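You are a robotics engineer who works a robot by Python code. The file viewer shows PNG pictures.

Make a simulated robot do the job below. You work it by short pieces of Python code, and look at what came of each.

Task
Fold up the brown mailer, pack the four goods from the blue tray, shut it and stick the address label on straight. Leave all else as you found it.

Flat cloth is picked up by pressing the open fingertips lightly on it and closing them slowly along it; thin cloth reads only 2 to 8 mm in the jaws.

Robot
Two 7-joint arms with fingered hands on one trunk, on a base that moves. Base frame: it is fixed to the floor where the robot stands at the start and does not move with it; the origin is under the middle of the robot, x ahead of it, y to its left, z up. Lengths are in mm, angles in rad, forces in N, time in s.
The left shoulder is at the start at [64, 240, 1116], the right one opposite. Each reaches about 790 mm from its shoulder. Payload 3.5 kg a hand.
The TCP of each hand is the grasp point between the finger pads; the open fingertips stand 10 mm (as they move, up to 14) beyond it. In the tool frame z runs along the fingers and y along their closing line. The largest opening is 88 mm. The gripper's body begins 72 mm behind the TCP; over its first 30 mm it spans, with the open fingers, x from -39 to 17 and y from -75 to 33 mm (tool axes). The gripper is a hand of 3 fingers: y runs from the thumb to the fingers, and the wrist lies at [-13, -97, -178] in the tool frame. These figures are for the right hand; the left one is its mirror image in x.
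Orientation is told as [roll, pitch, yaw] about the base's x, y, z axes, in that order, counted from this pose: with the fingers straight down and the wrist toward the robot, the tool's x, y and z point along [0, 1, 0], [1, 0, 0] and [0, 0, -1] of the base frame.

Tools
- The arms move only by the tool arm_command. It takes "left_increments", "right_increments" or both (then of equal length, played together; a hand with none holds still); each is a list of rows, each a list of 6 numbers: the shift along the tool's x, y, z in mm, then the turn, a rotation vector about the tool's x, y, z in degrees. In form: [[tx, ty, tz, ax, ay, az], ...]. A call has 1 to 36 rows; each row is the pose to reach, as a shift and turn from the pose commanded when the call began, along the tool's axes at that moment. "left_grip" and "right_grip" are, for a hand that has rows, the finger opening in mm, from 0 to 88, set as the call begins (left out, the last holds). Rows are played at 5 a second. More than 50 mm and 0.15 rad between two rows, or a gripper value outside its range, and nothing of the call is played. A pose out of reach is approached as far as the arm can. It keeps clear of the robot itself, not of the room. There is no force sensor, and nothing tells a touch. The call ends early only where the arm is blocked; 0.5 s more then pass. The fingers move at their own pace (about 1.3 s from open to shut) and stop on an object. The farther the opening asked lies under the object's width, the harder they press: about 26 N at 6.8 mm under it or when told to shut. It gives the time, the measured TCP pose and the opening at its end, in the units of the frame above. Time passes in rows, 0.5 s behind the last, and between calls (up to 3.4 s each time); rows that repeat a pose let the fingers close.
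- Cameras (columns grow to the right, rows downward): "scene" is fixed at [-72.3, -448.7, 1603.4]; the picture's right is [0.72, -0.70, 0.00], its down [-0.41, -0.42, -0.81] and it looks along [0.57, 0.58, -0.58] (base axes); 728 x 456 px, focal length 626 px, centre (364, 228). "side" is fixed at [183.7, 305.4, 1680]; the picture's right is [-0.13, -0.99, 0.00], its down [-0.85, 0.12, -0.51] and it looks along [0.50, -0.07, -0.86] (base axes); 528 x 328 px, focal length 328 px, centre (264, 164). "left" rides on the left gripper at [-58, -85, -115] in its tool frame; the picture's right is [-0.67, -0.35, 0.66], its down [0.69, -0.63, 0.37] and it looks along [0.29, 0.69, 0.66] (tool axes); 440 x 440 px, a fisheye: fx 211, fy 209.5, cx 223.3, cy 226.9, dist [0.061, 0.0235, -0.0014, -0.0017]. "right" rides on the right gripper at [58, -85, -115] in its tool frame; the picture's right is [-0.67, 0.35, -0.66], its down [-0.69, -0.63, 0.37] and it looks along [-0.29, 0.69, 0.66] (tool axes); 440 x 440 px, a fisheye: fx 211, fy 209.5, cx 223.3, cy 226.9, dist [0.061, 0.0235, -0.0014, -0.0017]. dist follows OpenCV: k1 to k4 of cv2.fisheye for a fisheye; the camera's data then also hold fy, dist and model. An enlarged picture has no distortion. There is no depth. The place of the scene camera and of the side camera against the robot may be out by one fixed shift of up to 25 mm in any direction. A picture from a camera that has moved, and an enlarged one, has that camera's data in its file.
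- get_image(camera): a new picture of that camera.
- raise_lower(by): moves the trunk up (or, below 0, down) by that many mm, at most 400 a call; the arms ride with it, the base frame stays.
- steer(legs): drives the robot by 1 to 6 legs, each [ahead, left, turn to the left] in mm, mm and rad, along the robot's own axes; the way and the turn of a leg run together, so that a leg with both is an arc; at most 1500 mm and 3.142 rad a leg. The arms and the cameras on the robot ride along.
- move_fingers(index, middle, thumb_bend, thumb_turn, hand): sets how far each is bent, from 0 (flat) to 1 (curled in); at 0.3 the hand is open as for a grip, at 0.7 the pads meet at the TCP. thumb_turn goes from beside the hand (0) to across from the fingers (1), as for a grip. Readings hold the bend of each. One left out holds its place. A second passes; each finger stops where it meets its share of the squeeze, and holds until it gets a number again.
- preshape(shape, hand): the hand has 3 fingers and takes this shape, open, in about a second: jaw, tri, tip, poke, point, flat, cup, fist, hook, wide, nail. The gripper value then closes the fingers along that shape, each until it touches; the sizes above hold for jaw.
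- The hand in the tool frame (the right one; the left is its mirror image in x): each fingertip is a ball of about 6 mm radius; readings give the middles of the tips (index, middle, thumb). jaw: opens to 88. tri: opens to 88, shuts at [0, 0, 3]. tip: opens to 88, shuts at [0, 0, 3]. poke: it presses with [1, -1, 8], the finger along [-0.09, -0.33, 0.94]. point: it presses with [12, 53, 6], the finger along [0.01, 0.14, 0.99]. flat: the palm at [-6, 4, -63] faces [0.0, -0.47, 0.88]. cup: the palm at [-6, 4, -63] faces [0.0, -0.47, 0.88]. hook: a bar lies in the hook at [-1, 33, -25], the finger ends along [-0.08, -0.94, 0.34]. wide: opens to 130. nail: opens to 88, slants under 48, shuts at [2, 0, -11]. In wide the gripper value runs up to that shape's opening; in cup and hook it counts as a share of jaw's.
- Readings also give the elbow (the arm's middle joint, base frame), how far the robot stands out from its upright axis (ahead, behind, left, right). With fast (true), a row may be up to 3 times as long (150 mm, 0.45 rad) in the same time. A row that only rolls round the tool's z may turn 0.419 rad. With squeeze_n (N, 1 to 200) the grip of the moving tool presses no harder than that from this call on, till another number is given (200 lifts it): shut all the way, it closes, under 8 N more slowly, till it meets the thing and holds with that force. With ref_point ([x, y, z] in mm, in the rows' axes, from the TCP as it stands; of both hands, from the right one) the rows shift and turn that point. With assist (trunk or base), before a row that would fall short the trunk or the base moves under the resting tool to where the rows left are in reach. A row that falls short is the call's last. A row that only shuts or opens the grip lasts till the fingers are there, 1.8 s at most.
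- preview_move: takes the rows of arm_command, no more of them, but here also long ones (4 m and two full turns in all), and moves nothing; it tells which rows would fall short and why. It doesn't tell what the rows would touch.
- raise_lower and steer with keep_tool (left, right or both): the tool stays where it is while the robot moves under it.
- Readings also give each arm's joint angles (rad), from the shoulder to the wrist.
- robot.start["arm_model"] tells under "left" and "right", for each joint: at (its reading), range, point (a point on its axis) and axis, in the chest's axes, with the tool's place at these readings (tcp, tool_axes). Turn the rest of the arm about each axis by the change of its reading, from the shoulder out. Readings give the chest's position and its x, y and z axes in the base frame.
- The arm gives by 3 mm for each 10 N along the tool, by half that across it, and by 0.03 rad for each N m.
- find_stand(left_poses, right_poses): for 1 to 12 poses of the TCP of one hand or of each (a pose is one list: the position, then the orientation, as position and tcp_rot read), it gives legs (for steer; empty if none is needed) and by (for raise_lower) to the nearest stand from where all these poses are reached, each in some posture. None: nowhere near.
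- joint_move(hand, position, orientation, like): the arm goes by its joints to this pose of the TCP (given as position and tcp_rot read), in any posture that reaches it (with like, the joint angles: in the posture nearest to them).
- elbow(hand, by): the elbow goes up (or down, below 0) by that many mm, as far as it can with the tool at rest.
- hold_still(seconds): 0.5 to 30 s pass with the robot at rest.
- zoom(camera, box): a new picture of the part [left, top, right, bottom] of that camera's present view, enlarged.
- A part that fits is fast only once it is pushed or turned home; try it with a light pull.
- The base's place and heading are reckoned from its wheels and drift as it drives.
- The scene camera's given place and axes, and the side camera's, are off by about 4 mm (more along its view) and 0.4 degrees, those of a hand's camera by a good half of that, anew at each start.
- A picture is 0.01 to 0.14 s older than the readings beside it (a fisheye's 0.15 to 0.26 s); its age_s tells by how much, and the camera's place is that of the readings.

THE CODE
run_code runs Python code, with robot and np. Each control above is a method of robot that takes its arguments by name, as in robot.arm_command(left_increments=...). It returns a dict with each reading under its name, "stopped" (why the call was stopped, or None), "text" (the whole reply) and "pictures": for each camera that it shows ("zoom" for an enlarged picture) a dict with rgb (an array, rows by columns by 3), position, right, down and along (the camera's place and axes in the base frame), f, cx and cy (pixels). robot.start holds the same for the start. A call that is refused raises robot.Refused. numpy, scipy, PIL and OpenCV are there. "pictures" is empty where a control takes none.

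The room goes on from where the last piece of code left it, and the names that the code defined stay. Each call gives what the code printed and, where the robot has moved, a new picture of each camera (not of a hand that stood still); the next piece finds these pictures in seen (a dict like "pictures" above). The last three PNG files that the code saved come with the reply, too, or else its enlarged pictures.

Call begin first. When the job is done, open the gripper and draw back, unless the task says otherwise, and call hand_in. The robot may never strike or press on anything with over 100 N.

Request:
begin()

```text
The code runs in /workdir/runs/start0.
clock: 0.0
left_position: [412.1, 379.0, 1029.2]
left_tcp_rot: [0.0, -0.002, 0.0]
left_grip_width: 87.6
left_shape: jaw
left_bend: [0.3, 0.3, 0.3, 0.97]
left_fingertips: [[-4.9, 48.3, 2.0], [8.8, 49.7, 2.8], [0.2, -49.6, 1.1]]
left_joint angles: [0.159, 1.417, 0.469, 2.251, 1.895, -1.824, 1.215]
left_elbow: [99.9, 539.9, 1079.4]
right_position: [431.3, 41.1, 1024.1]
right_tcp_rot: [0.001, 0.002, -0.001]
right_grip_width: 87.6
right_shape: jaw
right_bend: [0.3, 0.3, 0.3, 0.97]
right_fingertips: [[5.1, 49.3, 1.4], [-8.4, 49.5, 2.2], [0.3, -50.4, 0.6]]
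right_joint angles: [2.063, 0.621, -1.421, 2.007, -2.464, 1.861, -1.876]
right_elbow: [362.4, -253.3, 1253.4]
trunk travel left (down, up): [-200.0, 255.0]
robot x, y, heading: [0.4, -2.6, 0.005]
stands out: [496.0, 230.0, 611.0, 315.0]
chest position: [25.5, 2.0, 1121.9]
chest axes: [[0.9848, -0.0003, -0.1736], [0.0, 1.0, -0.0016], [0.1736, 0.0016, 0.9848]]
at 0 s; pictures: scene, right, left, side
```

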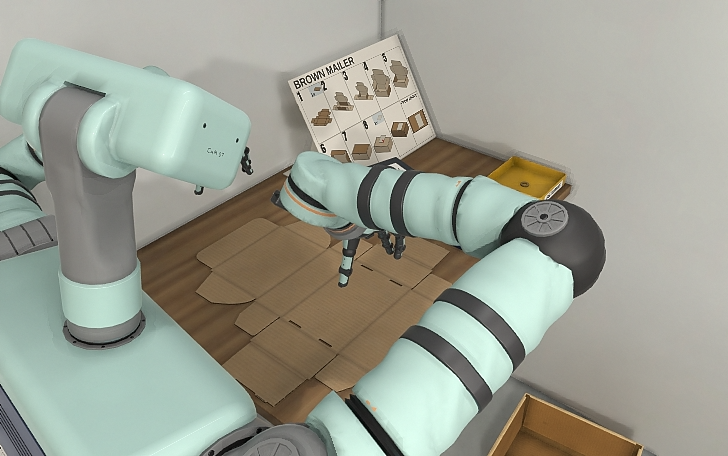

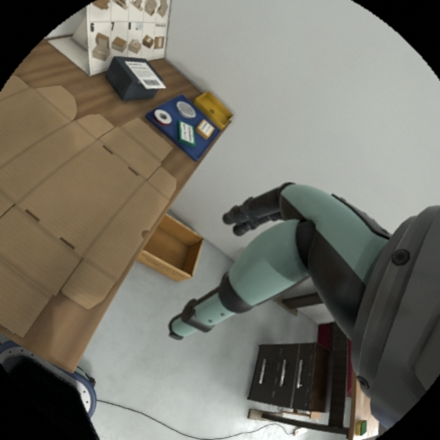

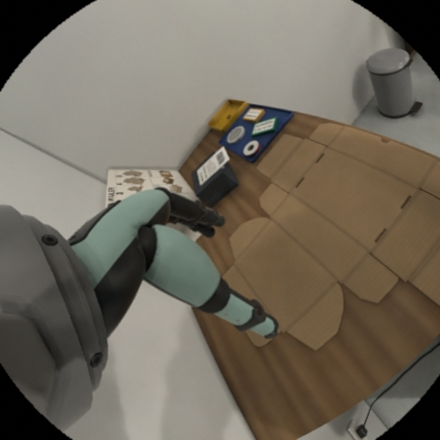

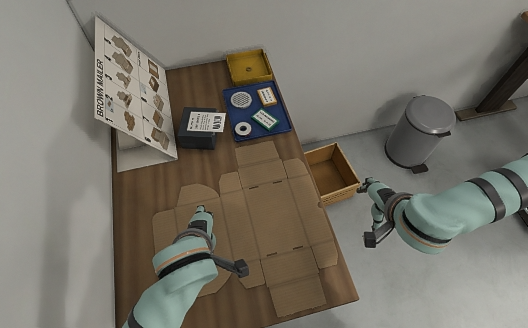

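```python
from PIL import Image
import cv2, json, time
print({k:v for k,v in robot.start.items() if k not in('pictures','text')})
for k,p in robot.start['pictures'].items():
    print(k,{a:b for a,b in p.items() if a!='rgb'}, p['rgb'].shape)
def save(p,name,scale=1):
    im=p['rgb'] if isinstance(p,dict) else p
    im=Image.fromarray(np.asarray(im).astype(np.uint8))
    if scale!=1: im=im.resize((int(im.width*scale),int(im.height*scale)),Image.LANCZOS)
    im.save(name)
z=robot.zoom(camera='scene',box=[280,25,445,180]); print(z['text']); save(z['pictures']['zoom'],'a.png')
z=robot.zoom(camera='side',box=[85,5,185,175]); save(z['pictures']['zoom'],'b.png')
z=robot.zoom(camera='side',box=[140,130,350,328]); save(z['pictures']['zoom'],'c.png')
print(z['pictures']['zoom']['rgb'].shape)
```

```text
{'stopped': None, 'clock': 0.0, 'left_position': [412.1, 379.0, 1029.2], 'left_tcp_rot': [0.0, -0.002, 0.0], 'left_grip_width': 87.6, 'left_shape': 'jaw', 'left_bend': [0.3, 0.3, 0.3, 0.97], 'left_fingertips': [[-4.9, 48.3, 2.0], [8.8, 49.7, 2.8], [0.2, -49.6, 1.1]], 'left_joint angles': [0.159, 1.417, 0.469, 2.251, 1.895, -1.824, 1.215], 'left_elbow': [99.9, 539.9, 1079.4], 'right_position': [431.3, 41.1, 1024.1], 'right_tcp_rot': [0.001, 0.002, -0.001], 'right_grip_width': 87.6, 'right_shape': 'jaw', 'right_bend': [0.3, 0.3, 0.3, 0.97], 'right_fingertips': [[5.1, 49.3, 1.4], [-8.4, 49.5, 2.2], [0.3, -50.4, 0.6]], 'right_joint angles': [2.063, 0.621, -1.421, 2.007, -2.464, 1.861, -1.876], 'right_elbow': [362.4, -253.3, 1253.4], 'trunk travel left (down, up)': [-200.0, 255.0], 'robot x, y, heading': [0.4, -2.6, 0.005], 'stands out': [496.0, 230.0, 611.0, 315.0], 'chest position': [25.5, 2.0, 1121.9], 'chest axes': [[0.9848, -0.0003, -0.1736], [0.0, 1.0, -0.0016], [0.1736, 0.0016,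 0.9848]], 'arm_model': {'left': {'at': [0.15952, 1.41668, 0.4688, 2.2513, 1.8949, -1.82404, 1.2144], 'range': [[-1.15192, 2.96706], [-0.40143, 2.56563], [-2.56563, 2.56563], [0.03491, 2.51327], [-2.86234, 2.86234], [-2.86234, 2.86234], [-3.00197, 3.00197]], 'point': [[36.6, 171.2, 1.1], [39.7, 238.5, 1.4], [46.0, 327.7, -11.8], [84.3, 536.5, -25.9], [154.6, 504.4, 30.9], [269.1, 387.9, 136.3], [309.4, 388.0, 98.9]], 'axis': [[0.0011, -0.9549, -0.297], [0.9869, -0.0469, 0.1544], [-0.0698, -0.9868, 0.1464], [0.5757, -0.1597, -0.8019], [-0.5893, 0.5989, -0.5423], [-0.9188, -0.3005, -0.2558], [-0.7332, -0.0016, 0.68]], 'slides': [False, False, False, False, False, False, False], 'tcp': [395.8, 375.7, -21.7], 'tool_axes': [[0.0009, 1.0, 0.0032], [0.9843, -0.0014, 0.1763], [0.1763, 0.003, -0.9843]]}, 'right': {'at': [2.06246, 0.62134, -1.42087, 2.00678, -2.46423, 1.86122, -1.87571], 'range': [[-1.15192, 2.96706], [-0.40143, 2.56563], [-2.56563, 2.56563], [0.03491, 2.51327], [-2.86234, 2.86234], [-2.86234, 2.86234], [-3.00197, 3.00197]], 'point': [[36.7, -174.8, 0.5], [54.2, -233.6, 28.5], [129.6, -248.9, 75.8], [311.5, -256.5, 185.8], [320.6, -161.3, 178.5], [288.1, 25.2, 134.1], [328.4, 25.3, 96.6]], 'axis': [[-0.0006, -0.9558, 0.294], [0.4745, -0.2591, -0.8413], [0.835, -0.17, 0.5233], [-0.5108, 0.1142, 0.8521], [-0.1671, 0.9591, -0.2287], [-0.1966, 0.262, -0.9448], [0.7321, 0.002, -0.6812]], 'slides': [False, False, False, False, False, False, False], 'tcp': [414.6, 38.3, -24.1], 'tool_axes': [[-0.0007, 1.0, 0.0023], [0.9846, 0.0003, 0.1748], [0.1748, 0.0024, -0.9846]]}}}
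scene {'position': array([ -72.3, -448.7, 1603.4]), 'right': array([ 0.7161, -0.698 ,  0.    ]), 'down': array([-0.4065, -0.417 , -0.8129]), 'along': array([ 0.5674,  0.5821, -0.5824]), 'f': 626.4, 'cx': 364.0, 'cy': 228.0, 'age_s': 0.067} (456, 728, 3)
right {'position': array([ 346.2,  100.8, 1138. ]), 'right': array([ 0.3499, -0.6688,  0.6559]), 'down': array([-0.6294, -0.6864, -0.3642]), 'along': array([ 0.6939, -0.2853, -0.6611]), 'f': 211.0, 'cx': 223.3, 'cy': 226.9, 'fy': 209.5, 'dist': array([ 0.061 ,  0.0235, -0.0014, -0.0017]), 'model': 'fisheye', 'age_s': 0.166} (440, 440, 3)
left {'position': array([ 328.6,  321. , 1143. ]), 'right': array([-0.3499, -0.669 , -0.6557]), 'down': array([-0.6274,  0.6872, -0.3663]), 'along': array([ 0.6958,  0.2831, -0.6602]), 'f': 211.0, 'cx': 223.3, 'cy': 226.9, 'fy': 209.5, 'dist': array([ 0.061 ,  0.0235, -0.0014, -0.0017]), 'model': 'fisheye', 'age_s': 0.171} (440, 440, 3)
side {'position': array([ 183.7,  305.4, 1680. ]), 'right': array([-0.1346, -0.9909,  0.    ]), 'down': array([-0.8532,  0.1159, -0.5085]), 'along': array([ 0.5039, -0.0684, -0.861 ]), 'f': 327.7, 'cx': 264.0, 'cy': 164.0, 'age_s': 0.092} (328, 528, 3)
2.94 times; it has an f, cx and cy of its own
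(328, 528, 3)
at 0 s; pictures: a.png, b.png, c.png
```

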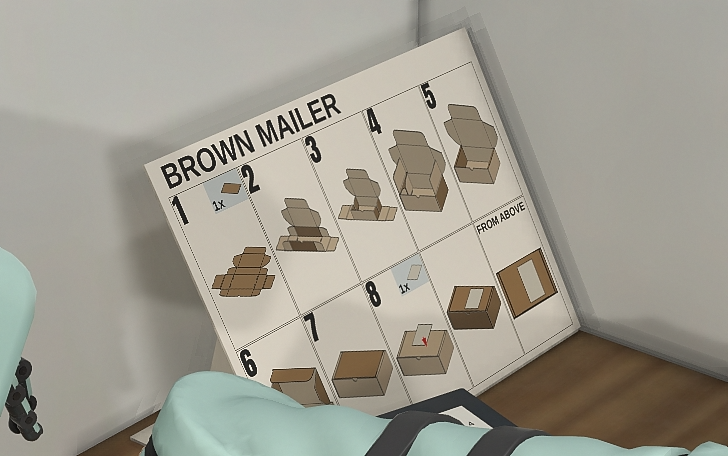

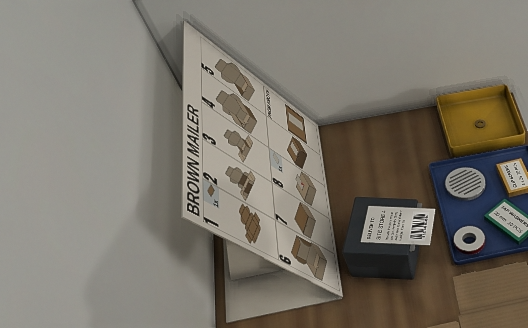

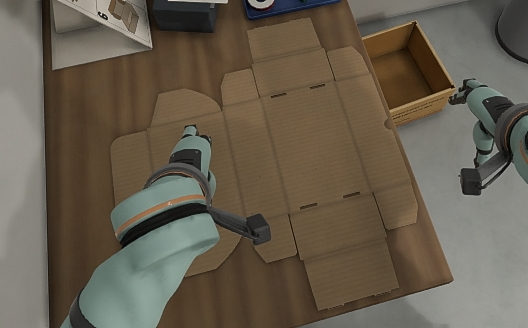

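```python
def zm(cam,box,name,scale=1):
    z=robot.zoom(camera=cam,box=box); p=z['pictures']['zoom']; save(p,name,scale); return p
zm('scene',[295,65,385,135],'a.png',1.6)
zm('scene',[350,45,440,125],'b.png',1.6)
zm('scene',[345,95,440,170],'c.png',1.6)
```

```text
at 0 s; pictures: a.png, b.png, c.png
```

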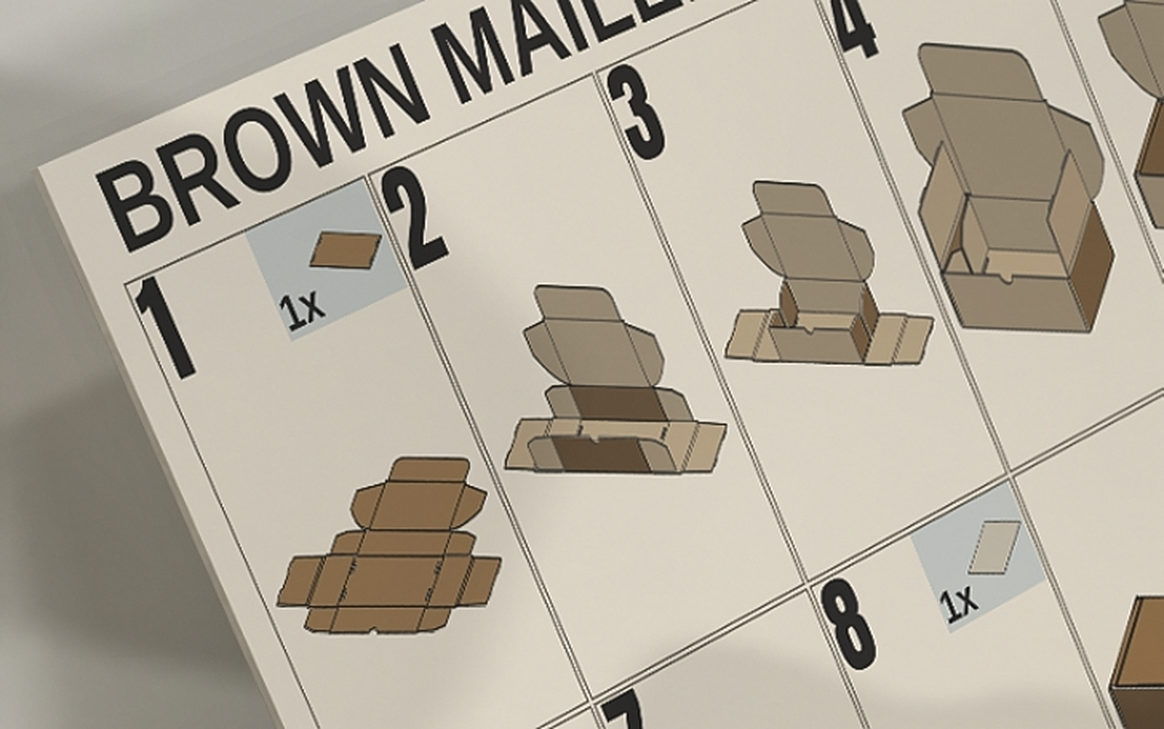

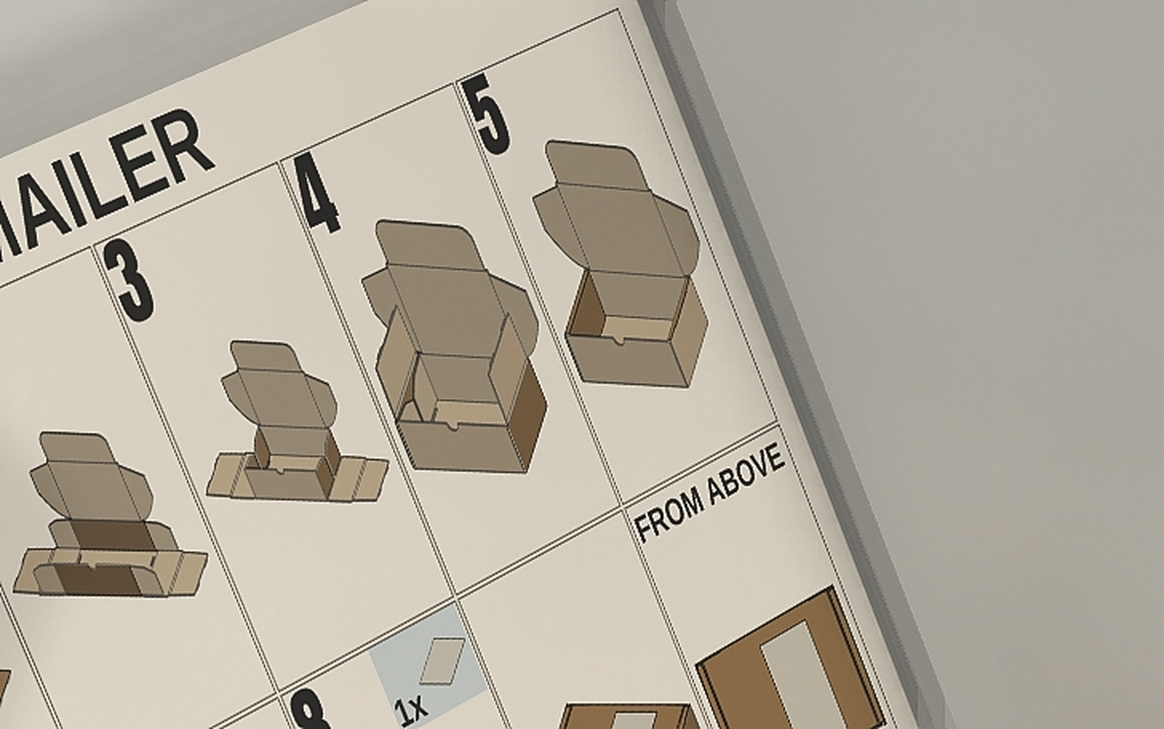

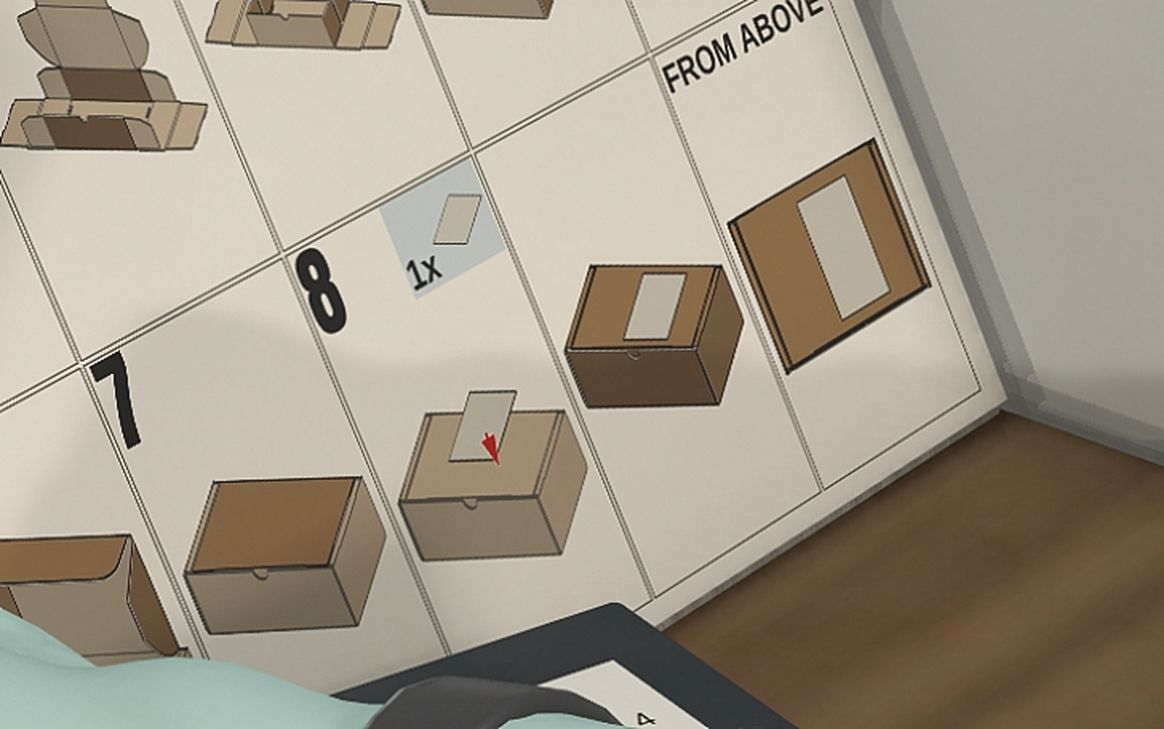

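```python
zm('side',[135,105,175,160],'a.png',2)
zm('side',[215,45,305,145],'b.png',2)
zm('side',[170,95,235,155],'c.png',2)
```

```text
at 0 s; pictures: a.png, b.png, c.png
```

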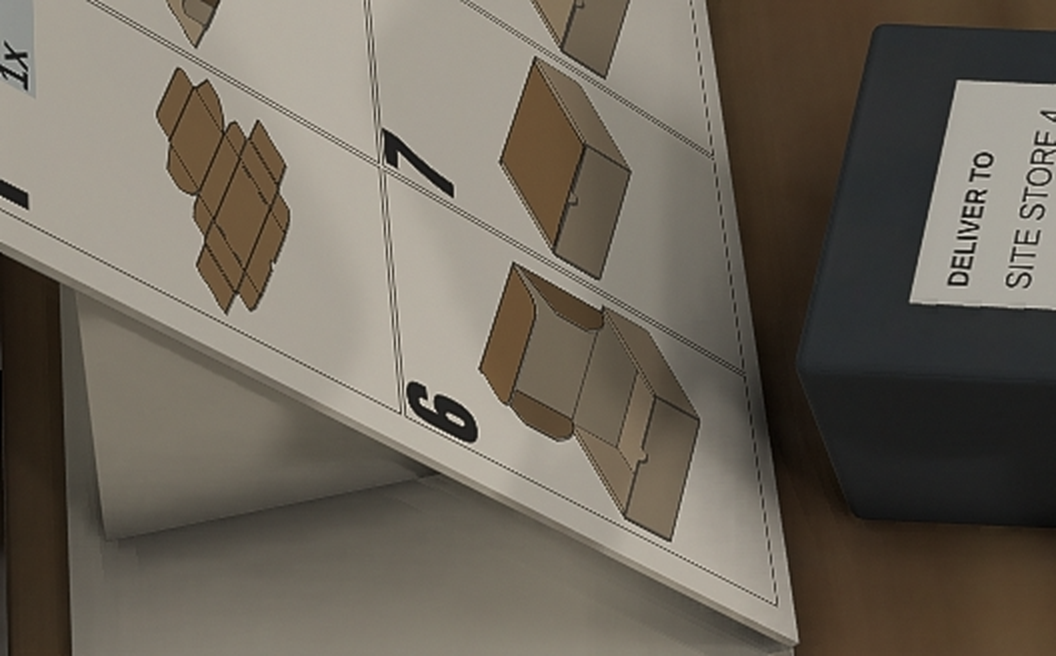

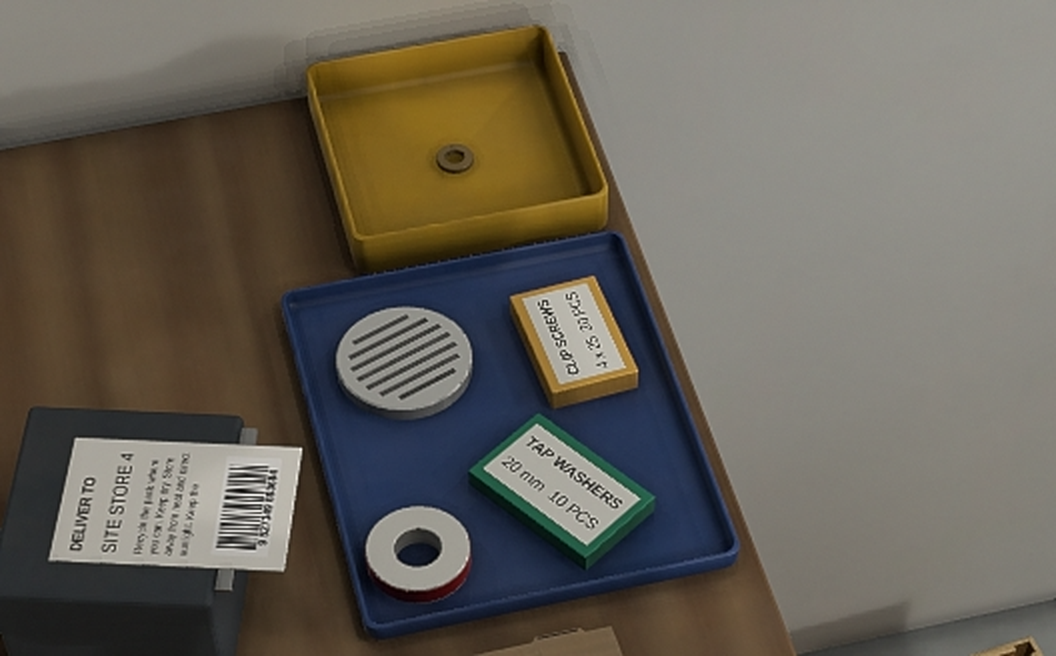

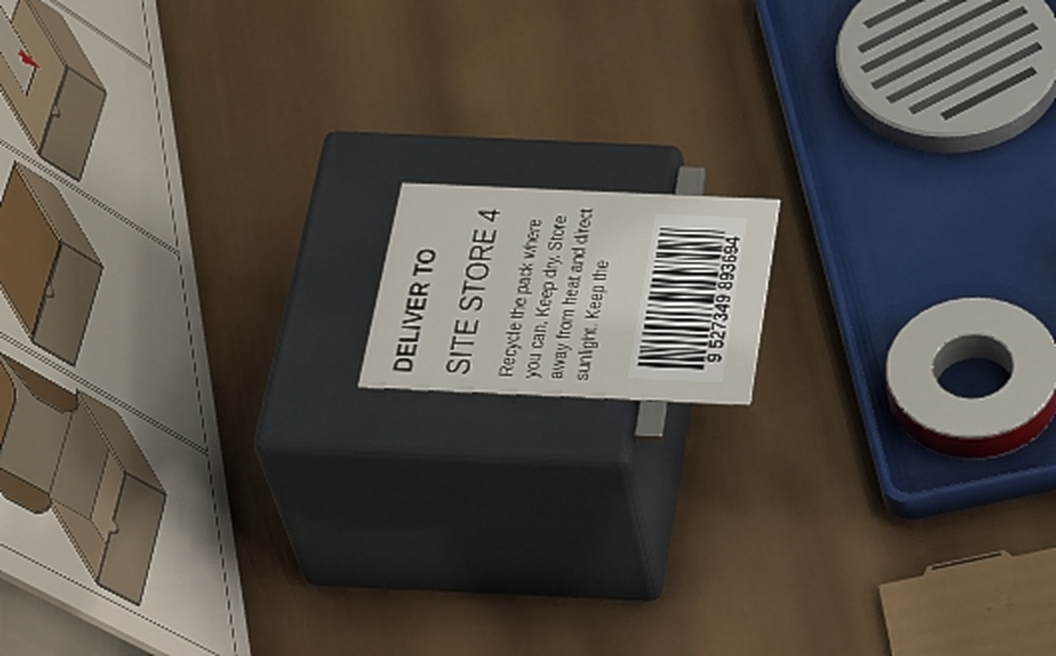

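```python
from scipy.spatial.transform import Rotation as Rot
from scipy.optimize import least_squares
R0=np.array([[0,1,0],[1,0,0],[0,0,-1.]]).T
def rpy2R(r): return Rot.from_euler('xyz',r).as_matrix()@R0
def R2rpy(R): return Rot.from_matrix(R@R0.T).as_euler('xyz')
def camR(p): return np.stack([p['right'],p['down'],p['along']],1)
def proj(p,X):
    X=np.asarray(X,float); c=(X-p['position'])@camR(p)
    if p.get('model')=='fisheye':
        r=np.hypot(c[...,0],c[...,1]); th=np.arctan2(r,c[...,2]); k=p['dist']
        td=th*(1+k[0]*th**2+k[1]*th**4+k[2]*th**6+k[3]*th**8)
        s=td/np.maximum(r,1e-9)
        return np.stack([p['cx']+p['f']*c[...,0]*s,p['cy']+p['fy']*c[...,1]*s],-1)
    zc=np.where(c[...,2]>1e-6,c[...,2],1e-6)
    return np.stack([p['cx']+p['f']*c[...,0]/zc,p['cy']+p.get('fy',p['f'])*c[...,1]/zc],-1)
def ray(p,u,v):
    x=(u-p['cx'])/p['f']; y=(v-p['cy'])/p.get('fy',p['f'])
    if p.get('model')=='fisheye':
        td=np.hypot(x,y); th=td; k=p['dist']
        for i in range(30): th=td/(1+k[0]*th**2+k[1]*th**4+k[2]*th**6+k[3]*th**8)
        d=np.array([x/td*np.sin(th),y/td*np.sin(th),np.cos(th)]) if td>0 else np.array([0,0,1.])
    else: d=np.array([x,y,1.])
    d=camR(p)@d; return d/np.linalg.norm(d)
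def onz(p,u,v,z):
    d=ray(p,u,v); return p['position']+d*(z-p['position'][2])/d[2]
def tri(*obs):
    A=np.zeros((3,3));b=np.zeros(3)
    for p,u,v in obs:
        d=ray(p,u,v);M=np.eye(3)-np.outer(d,d);A+=M;b+=M@p['position']
    X=np.linalg.solve(A,b)
    return X,[round(float(np.linalg.norm(np.cross(X-p['position'],ray(p,u,v)))),1) for p,u,v in obs]
def ortho(p,x0,x1,y0,y1,z,s=1.):
    # image: up=+x, left=+y
    xs=np.arange(x1,x0,-1/s); ys=np.arange(y1,y0,-1/s)
    G=np.stack(np.meshgrid(xs,ys,indexing='ij')+(np.full((len(xs),len(ys)),z),),-1) if isinstance(np.meshgrid(xs,ys),tuple) else np.stack(np.meshgrid(xs,ys,indexing='ij')+[np.full((len(xs),len(ys)),z)],-1)
    uv=proj(p,G).astype(np.float32)
    return cv2.remap(np.asarray(p['rgb']).astype(np.uint8),uv[...,0]-.5*0,uv[...,1]-.5*0,cv2.INTER_CUBIC)
P0=robot.start['pictures']
def hp(im):
    g=cv2.cvtColor(im,cv2.COLOR_RGB2GRAY).astype(np.float32); return np.clip(cv2.GaussianBlur(g,(0,0),1.5)-cv2.GaussianBlur(g,(0,0),6),-10,10)
for z in range(680,880,10):
    a=hp(ortho(P0['left'],300,750,130,330,z));b=hp(ortho(P0['right'],300,750,130,330,z));c=hp(ortho(P0['side'],300,750,130,330,z))
    f=lambda a,b:round(float(np.corrcoef(a.ravel(),b.ravel())[0,1]),2)
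    print(z,f(a,b),f(a,c),f(b,c))
print(tri((P0['left'],251,147),(P0['right'],163,117)), tri((P0['left'],384,141),(P0['right'],146,234)))
```

```text
680 0.05 0.05 -0.01
690 0.04 0.04 0.01
700 0.04 0.02 -0.01
710 0.03 0.0 -0.05
720 0.02 -0.01 -0.06
730 0.04 -0.02 -0.06
740 0.08 -0.06 -0.01
750 0.09 -0.1 0.09
760 0.06 -0.12 -0.13
770 0.19 -0.11 -0.09
780 0.31 -0.07 0.03
790 0.01 0.01 -0.03
800 0.04 0.04 -0.06
810 0.05 -0.05 -0.04
820 0.09 -0.15 -0.0
830 0.08 -0.14 0.04
840 0.01 -0.07 0.03
850 -0.01 -0.04 -0.04
860 0.05 0.02 0.05
870 -0.01 0.05 -0.03
(array([849.95068254, 272.75129928, 790.63179854]), [1.4, 1.4]) (array([564.29540356,  78.54486201, 764.98365332]), [0.4, 0.4])
at 0 s; pictures: none, as the robot has not moved
```

```python
from scipy.spatial.transform import Slerp
np.set_printoptions(precision=1,suppress=True,linewidth=160)
S={'r':robot.start}
CMD={}
def meas(h,r=None):
    r=r or S['r']; return np.array(r[h+'_position'],float), rpy2R(r[h+'_tcp_rot'])
def sync(h=None):
    for k in ([h] if h else ['left','right']): CMD[k]=meas(k)
sync()
def upd(r):
    S['r']=r
    if r.get('stopped'): print('STOPPED:',r['stopped'])
    return r
def stat(hs=('left','right')):
    r=S['r']
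    for h in hs:
        p,R=meas(h); e=p-CMD[h][0]; a=np.degrees(Rot.from_matrix(R@CMD[h][1].T).as_rotvec())
        print(h,'p',p,'err',e,'rot err',a,'grip',r[h+'_grip_width'],'q',np.round(r[h+'_joint angles'],2).tolist(),'elb',r[h+'_elbow'])
    print('t',r['clock'],'base',r['robot x, y, heading'],'chest',r['chest position'])
def interp(a,b,t):
    return (a[0]+(b[0]-a[0])*t, Rot.from_rotvec(Rot.from_matrix(b[1]@a[1].T).as_rotvec()*t).as_matrix()@a[1])
def nsteps(a,b,step,astep):
    return max(1,int(np.ceil(max(np.linalg.norm(b[0]-a[0])/step,Rot.from_matrix(b[1]@a[1].T).magnitude()/astep)-1e-6)))
def rows_of(c,poses):
    return [list(map(float,np.r_[c[1].T@(p-c[0]),np.degrees(Rot.from_matrix(c[1].T@R).as_rotvec())])) for p,R in poses]
def plan(left=None,right=None,step=35,astep=0.12):
    W={h:w for h,w in(('left',left),('right',right)) if w is not None}
    for h in W:
        w=W[h]
        if isinstance(w,tuple): w=[w]
        out=[];R=CMD[h][1]
        for p,Rr in w:
            R=R if Rr is None else Rr; out.append((np.array(p,float),R))
        W[h]=out
    n=max(len(w) for w in W.values())
    for h in W: W[h]+= [W[h][-1]]*(n-len(W[h]))
    seq={h:[] for h in W}; cur={h:CMD[h] for h in W}
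    for i in range(n):
        k=max(nsteps(cur[h],W[h][i],step,astep) for h in W)
        for h in W:
            seq[h]+=[interp(cur[h],W[h][i],(j+1)/k) for j in range(k)]; cur[h]=W[h][i]
    return seq
def go(left=None,right=None,step=35,astep=0.12,lg=None,rg=None,show=True,**kw):
    seq=plan(left,right,step,astep); n=len(next(iter(seq.values())))
    for i in range(0,n,36):
        a={h+'_increments':rows_of(CMD[h],seq[h][i:i+36]) for h in seq}
        if i==0:
            if lg is not None: a['left_grip']=lg
            if rg is not None: a['right_grip']=rg
        r=upd(robot.arm_command(**a,**kw))
        for h in seq: CMD[h]=seq[h][i:i+36][-1]
        if r.get('stopped'):
            print(r['text'][:600])
            for h in seq: sync(h)
            break
    if show: stat(list(seq))
    return r
def prev(left=None,right=None,step=60,astep=0.3):
    seq=plan(left,right,step,astep)
    r=robot.preview_move(**{h+'_increments':rows_of(CMD[h],seq[h][:36]) for h in seq}); print(r['text']); return r
def img(cam): return robot.get_image(camera=cam)['pictures'][cam]
r=go(left=([300,560,1100],None),right=([431,-100,1060],None))
print(r['text'])
```

```text
left p [ 298.5  556.6 1101.5] err [-1.5 -3.4  1.5] rot err [-0.1  0.1 -0. ] grip 87.6 q [-0.23, 1.27, 1.28, 1.87, 2.38, -2.3, 0.82] elb [20.7, 534.2, 1059.7]
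right p [ 429.7 -101.1 1060.4] err [-1.3 -1.1  0.4] rot err [-0.1  0.   0. ] grip 87.7 q [2.03, 1.15, -1.36, 2.3, -2.33, 1.77, -2.06] elb [303.9, -400.6, 1260.3]
t 2.7 base [0.4, -2.6, 0.005] chest [24.7, 1.6, 1120.2]
clock: 2.7
left_position: [298.5, 556.6, 1101.5]
left_tcp_rot: [-0.002, 0.0, 0.0]
left_grip_width: 87.6
left_shape: jaw
left_bend: [0.3, 0.3, 0.3, 0.97]
left_fingertips: [[-4.9, 48.3, 2.0], [8.8, 49.7, 2.8], [0.2, -49.6, 1.1]]
left_joint angles: [-0.23, 1.267, 1.279, 1.873, 2.384, -2.299, 0.824]
left_elbow: [20.7, 534.2, 1059.7]
right_position: [429.7, -101.1, 1060.4]
right_tcp_rot: [-0.001, 0.002, -0.001]
right_grip_width: 87.7
right_shape: jaw
right_bend: [0.3, 0.3, 0.3, 0.97]
right_fingertips: [[5.1, 49.3, 1.4], [-8.4, 49.5, 2.2], [0.3, -50.4, 0.6]]
right_joint angles: [2.033, 1.152, -1.365, 2.302, -2.33, 1.773, -2.058]
right_elbow: [303.9, -400.6, 1260.3]
left joints allow a turn about the tool's z of: [0.698, -1.571]
right joints allow a turn about the tool's z of: [5.585, -0.873]
trunk travel left (down, up): [-200.0, 255.0]
robot x, y, heading: [0.4, -2.6, 0.005]
stands out: [495.0, 230.0, 628.0, 462.0]
chest position: [24.7, 1.6, 1120.2]
chest axes: [[0.9845, -0.0002, -0.1754], [0.0, 1.0, -0.0013], [0.1754, 0.0012, 0.9845]]
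at 3 s; pictures: scene, right, left, side
```

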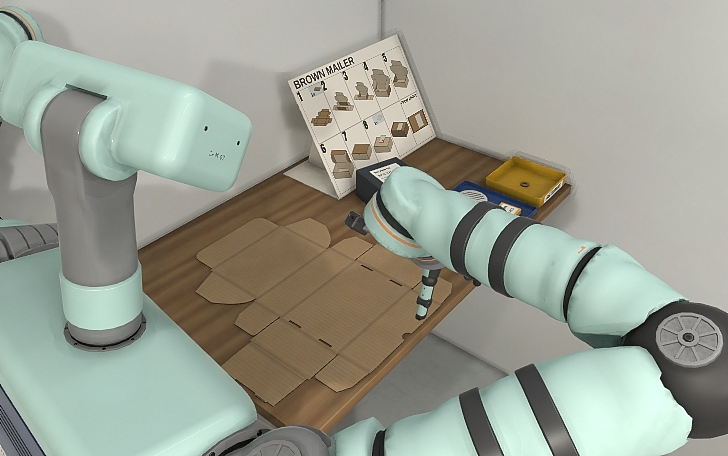

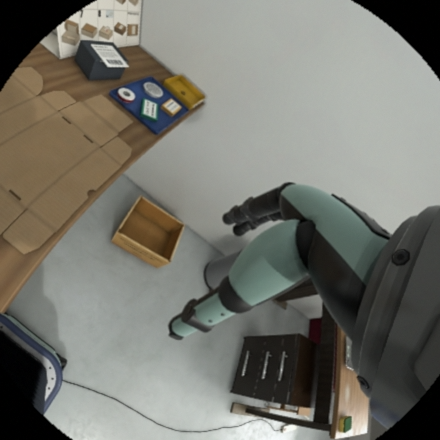

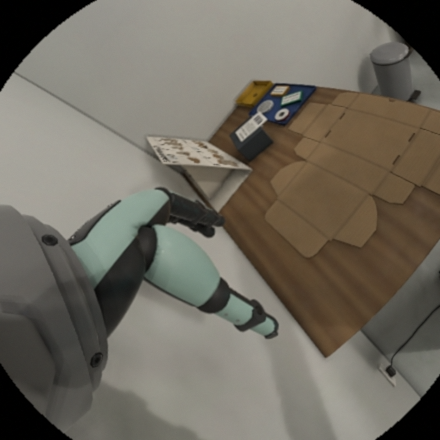

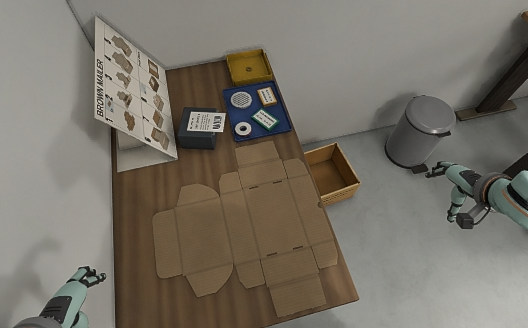

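```python
def zoomp(cam,box): return robot.zoom(camera=cam,box=box)['pictures']['zoom']
def grid(im,x0,x1,y0,y1,s,d=50):
    im=im.copy()
    for x in np.arange(np.ceil(x0/d)*d,x1,d):
        r=int(round((x1-x)*s)); cv2.line(im,(0,r),(12,r),(255,255,0),1); cv2.putText(im,str(int(x)),(14,r+4),0,0.4,(255,255,0),1)
        for y in np.arange(np.ceil(y0/d)*d,y1,d):
            cv2.drawMarker(im,(int(round((y1-y)*s)),r),(0,255,255),cv2.MARKER_CROSS,5,1)
    for y in np.arange(np.ceil(y0/d)*d,y1,d):
        c=int(round((y1-y)*s)); cv2.putText(im,str(int(y)),(c-12,12),0,0.4,(255,255,0),1)
    return im
def bright(im,g=1.6): return np.clip(im.astype(float)*g,0,255).astype(np.uint8)
pz=zoomp('side',[140,130,350,328])
box=(180,900,0,720)
save(grid(bright(ortho(pz,*box,777,1.5)),*box,1.5),'a.png')
save(grid(bright(ortho(P0['left'],*box,777,1.5),1.4),*box,1.5),'b.png')
pz2=zoomp('scene',[170,190,480,440])
save(grid(bright(ortho(pz2,*box,777,1.5),1.3),*box,1.5),'c.png')
```

```text
at 3 s; pictures: a.png, b.png, c.png
```

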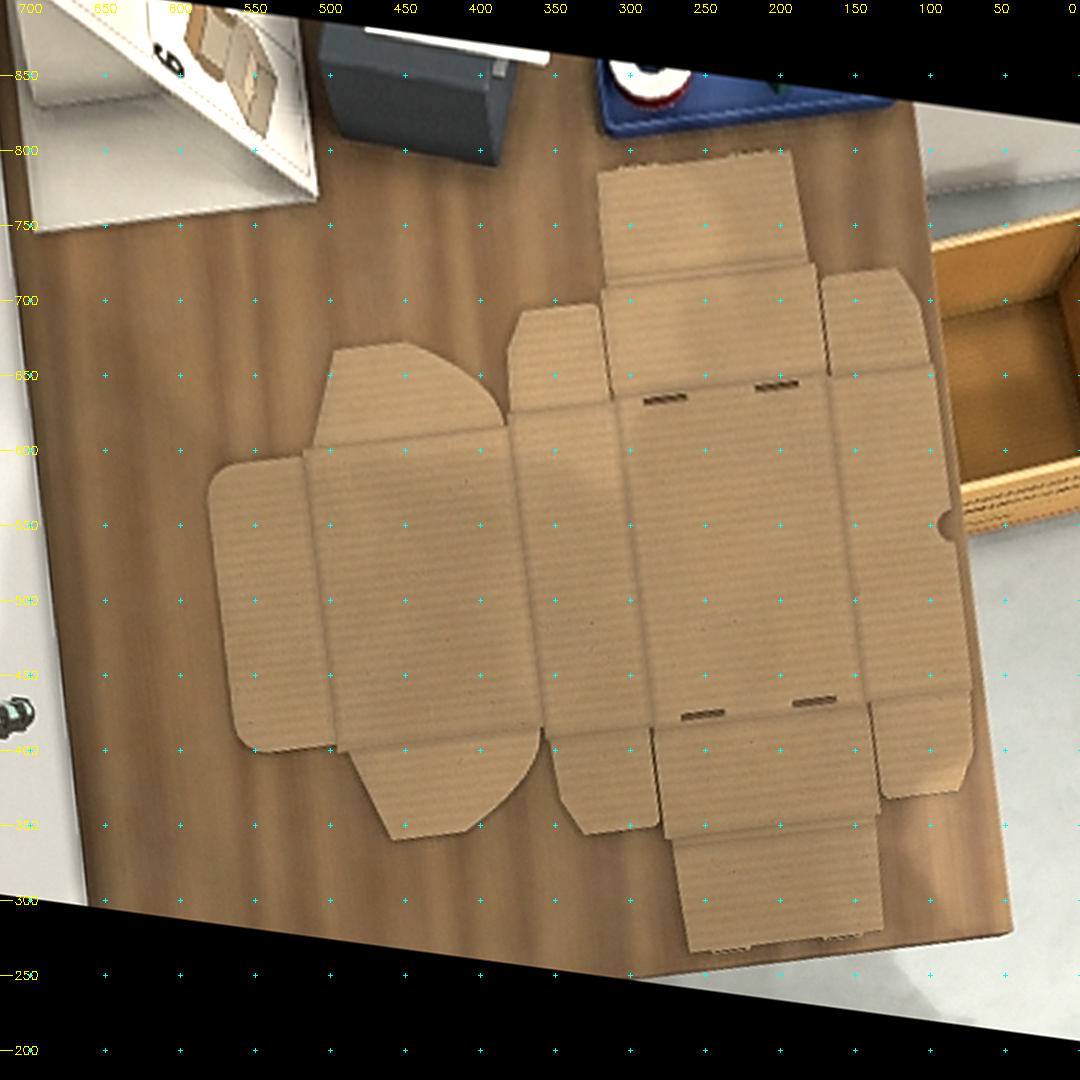

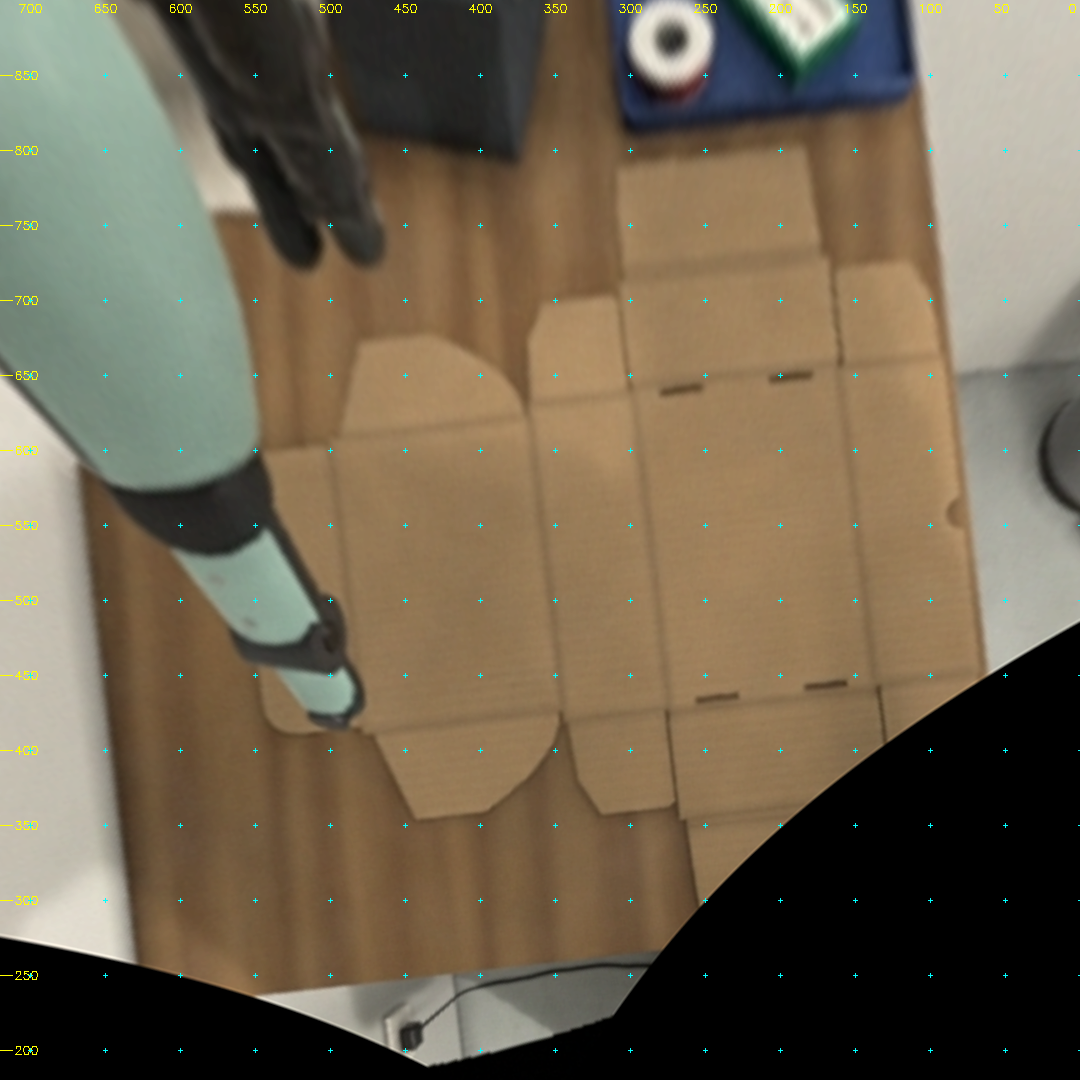

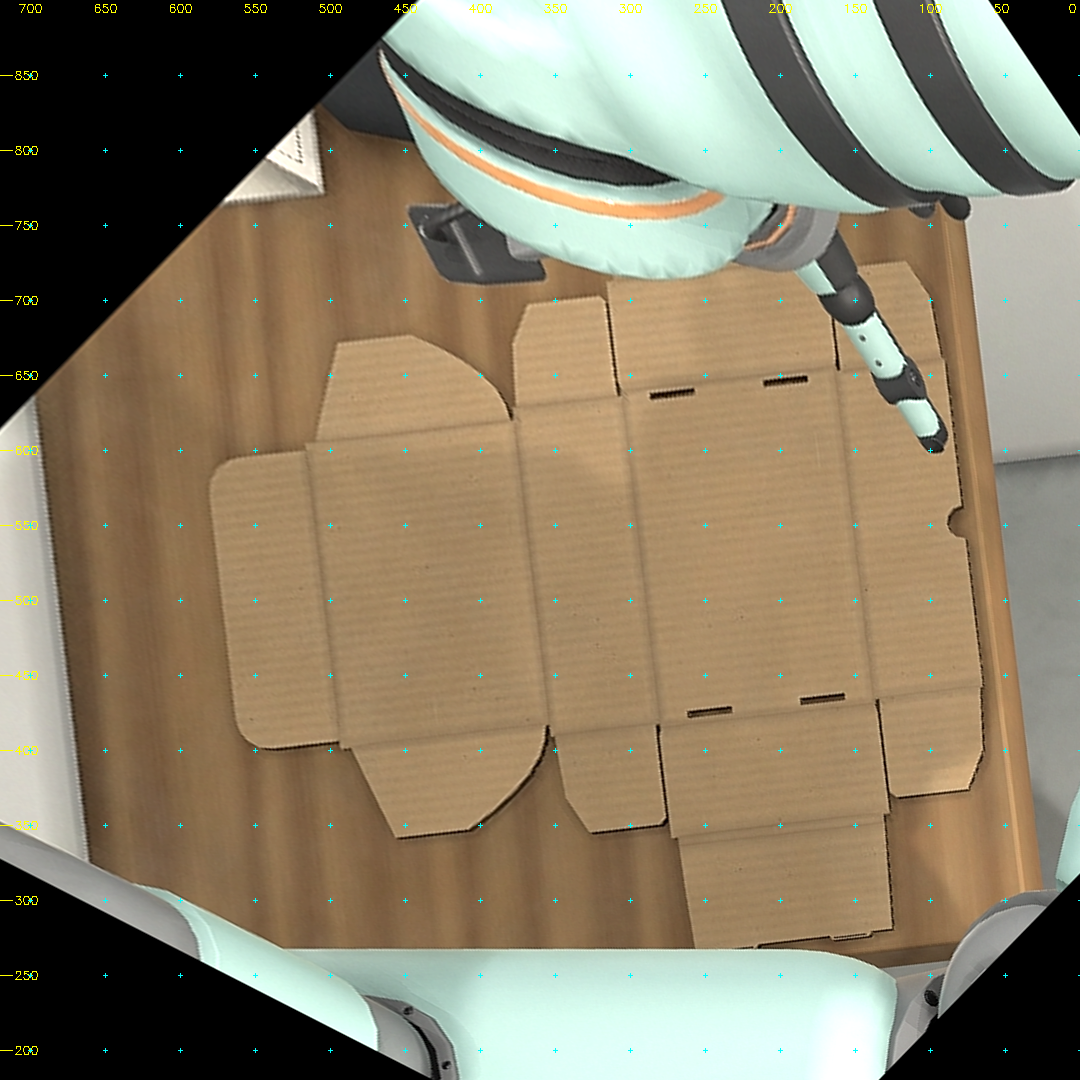

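```python
box=(-700,1700,-1600,900); s=0.4
save(grid(ortho(seen['right'],*box,0,s),*box,s,200),'a.png')
save(grid(bright(ortho(seen['side'],*box,0,s)),*box,s,200),'b.png')
save(grid(ortho(seen['left'],*box,0,s),*box,s,200),'c.png')
```

```text
at 3 s; pictures: a.png, b.png, c.png
```

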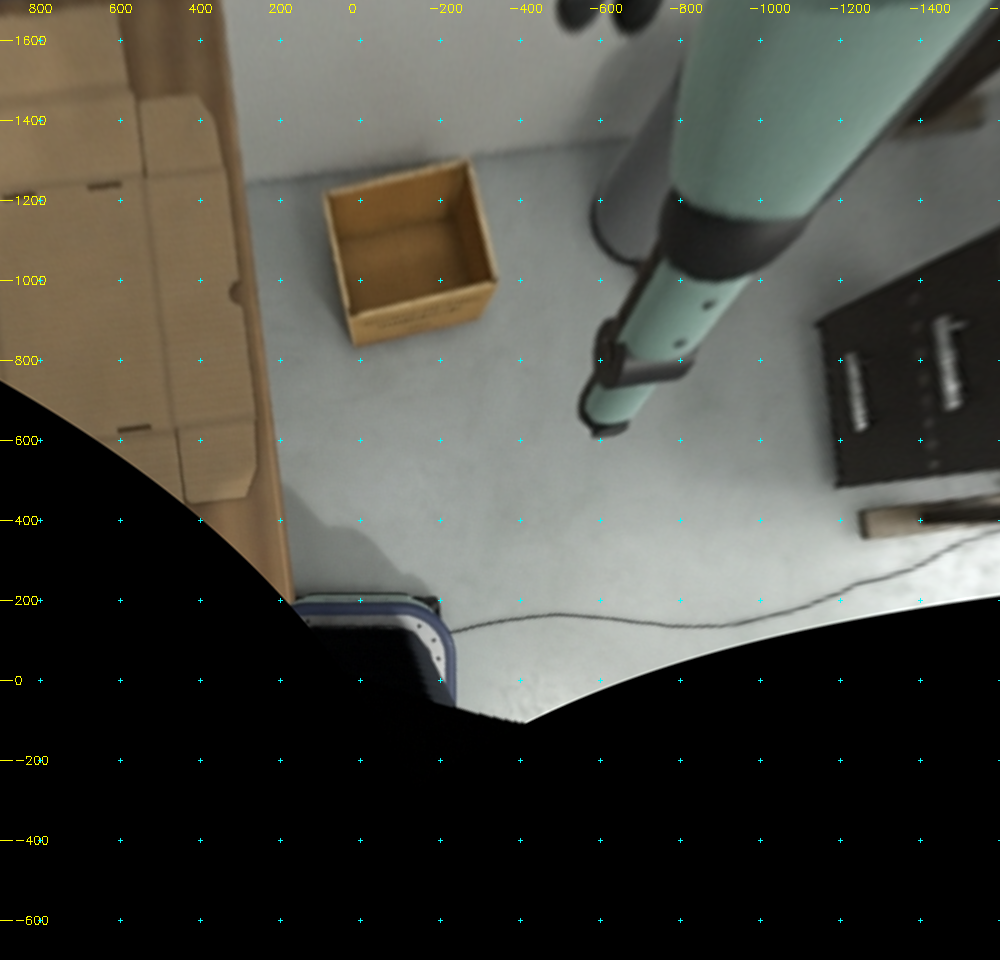

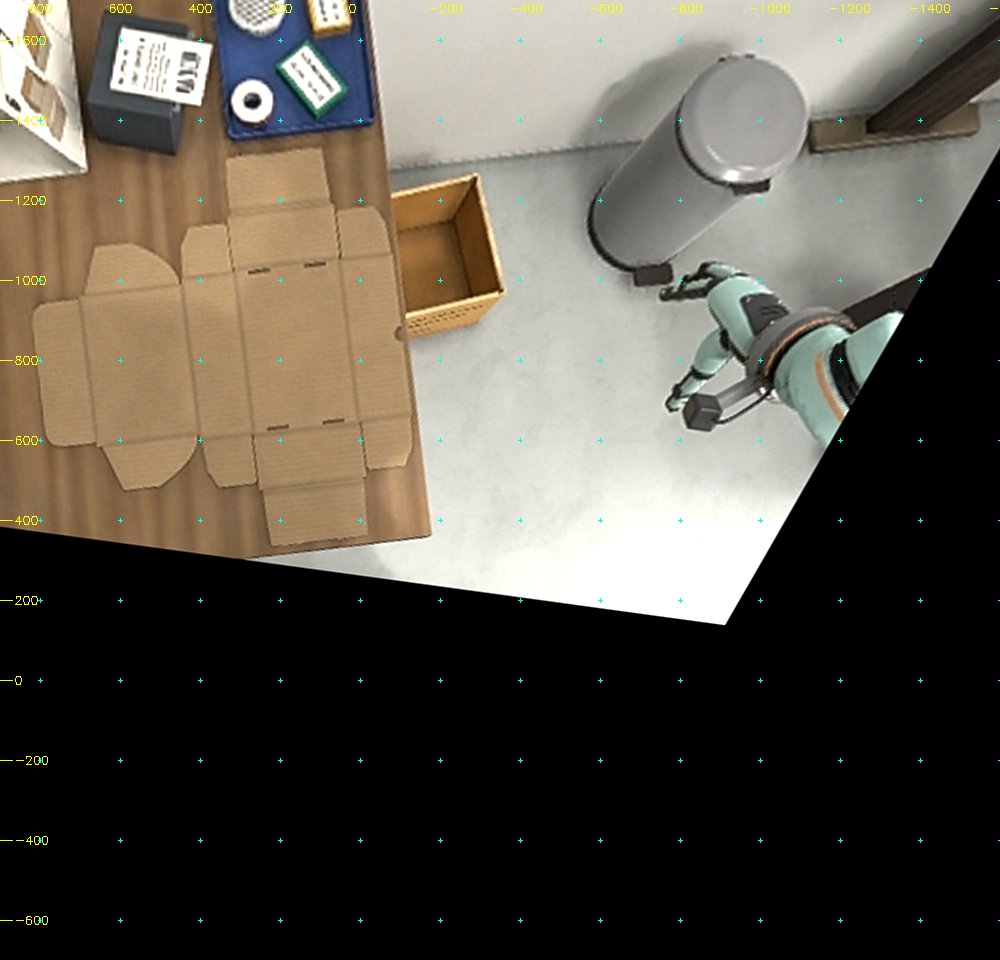

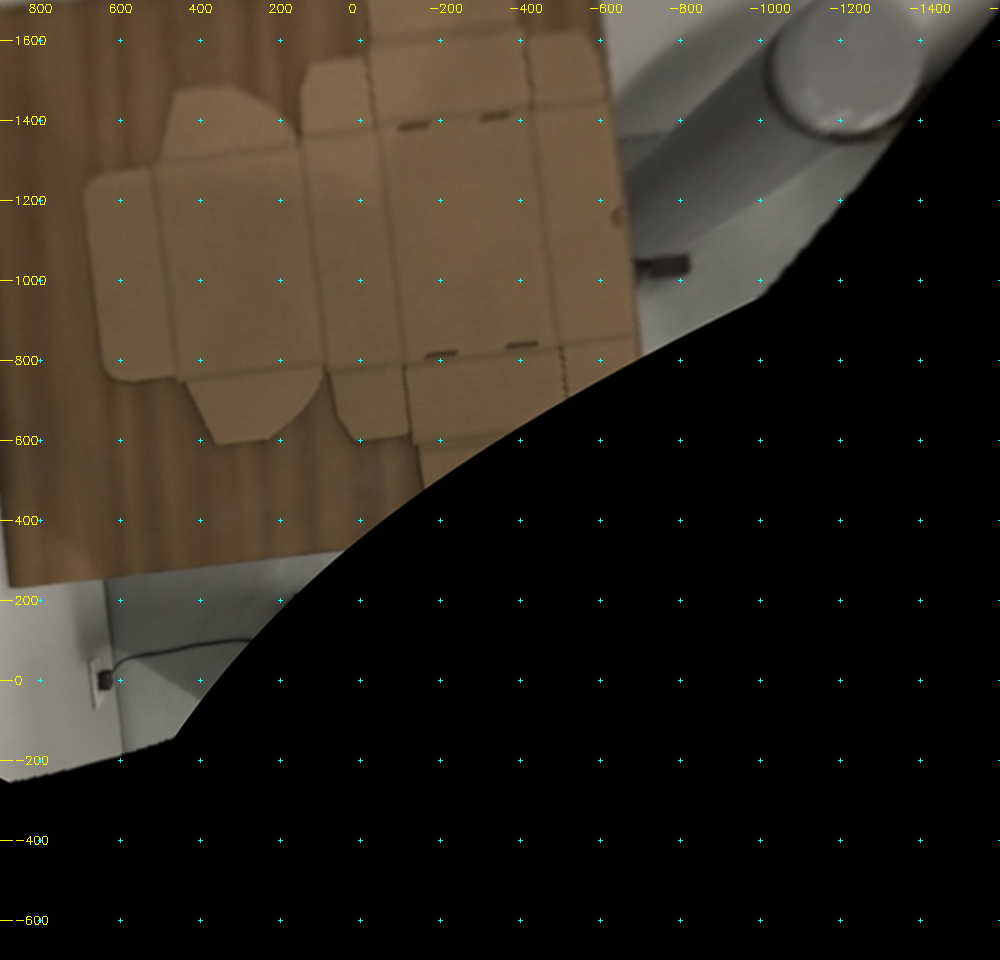

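```python
r=go(left=([400,260,1080],None),right=([400,-220,1080],None))
r=upd(robot.steer(legs=[[20,-300,0],[300,-100,0]])); print(r['robot x, y, heading'],r['stands out'],r['stopped'])
for k,p in r['pictures'].items(): print(k,p['position'])
sync()
```

```text
left p [ 402.   259.6 1081.9] err [ 2.  -0.4  1.9] rot err [-0.1  0.1 -0. ] grip 87.6 q [-0.11, 2.09, 0.71, 2.33, 2.0, -1.34, 1.49] elb [117.7, 495.5, 1270.5]
right p [ 399.4 -221.3 1080.7] err [-0.6 -1.3  0.7] rot err [-0.1  0.1  0. ] grip 87.7 q [1.97, 1.67, -1.28, 2.47, -2.13, 1.64, -2.33] elb [181.9, -496.0, 1250.0]
t 5.9 base [0.4, -2.6, 0.005] chest [23.9, 0.1, 1119.5]
[322.6, -396.7, 0.01] [467.0, 243.0, 567.0, 562.0] None
at 10 s; pictures: scene, right, left, side
```

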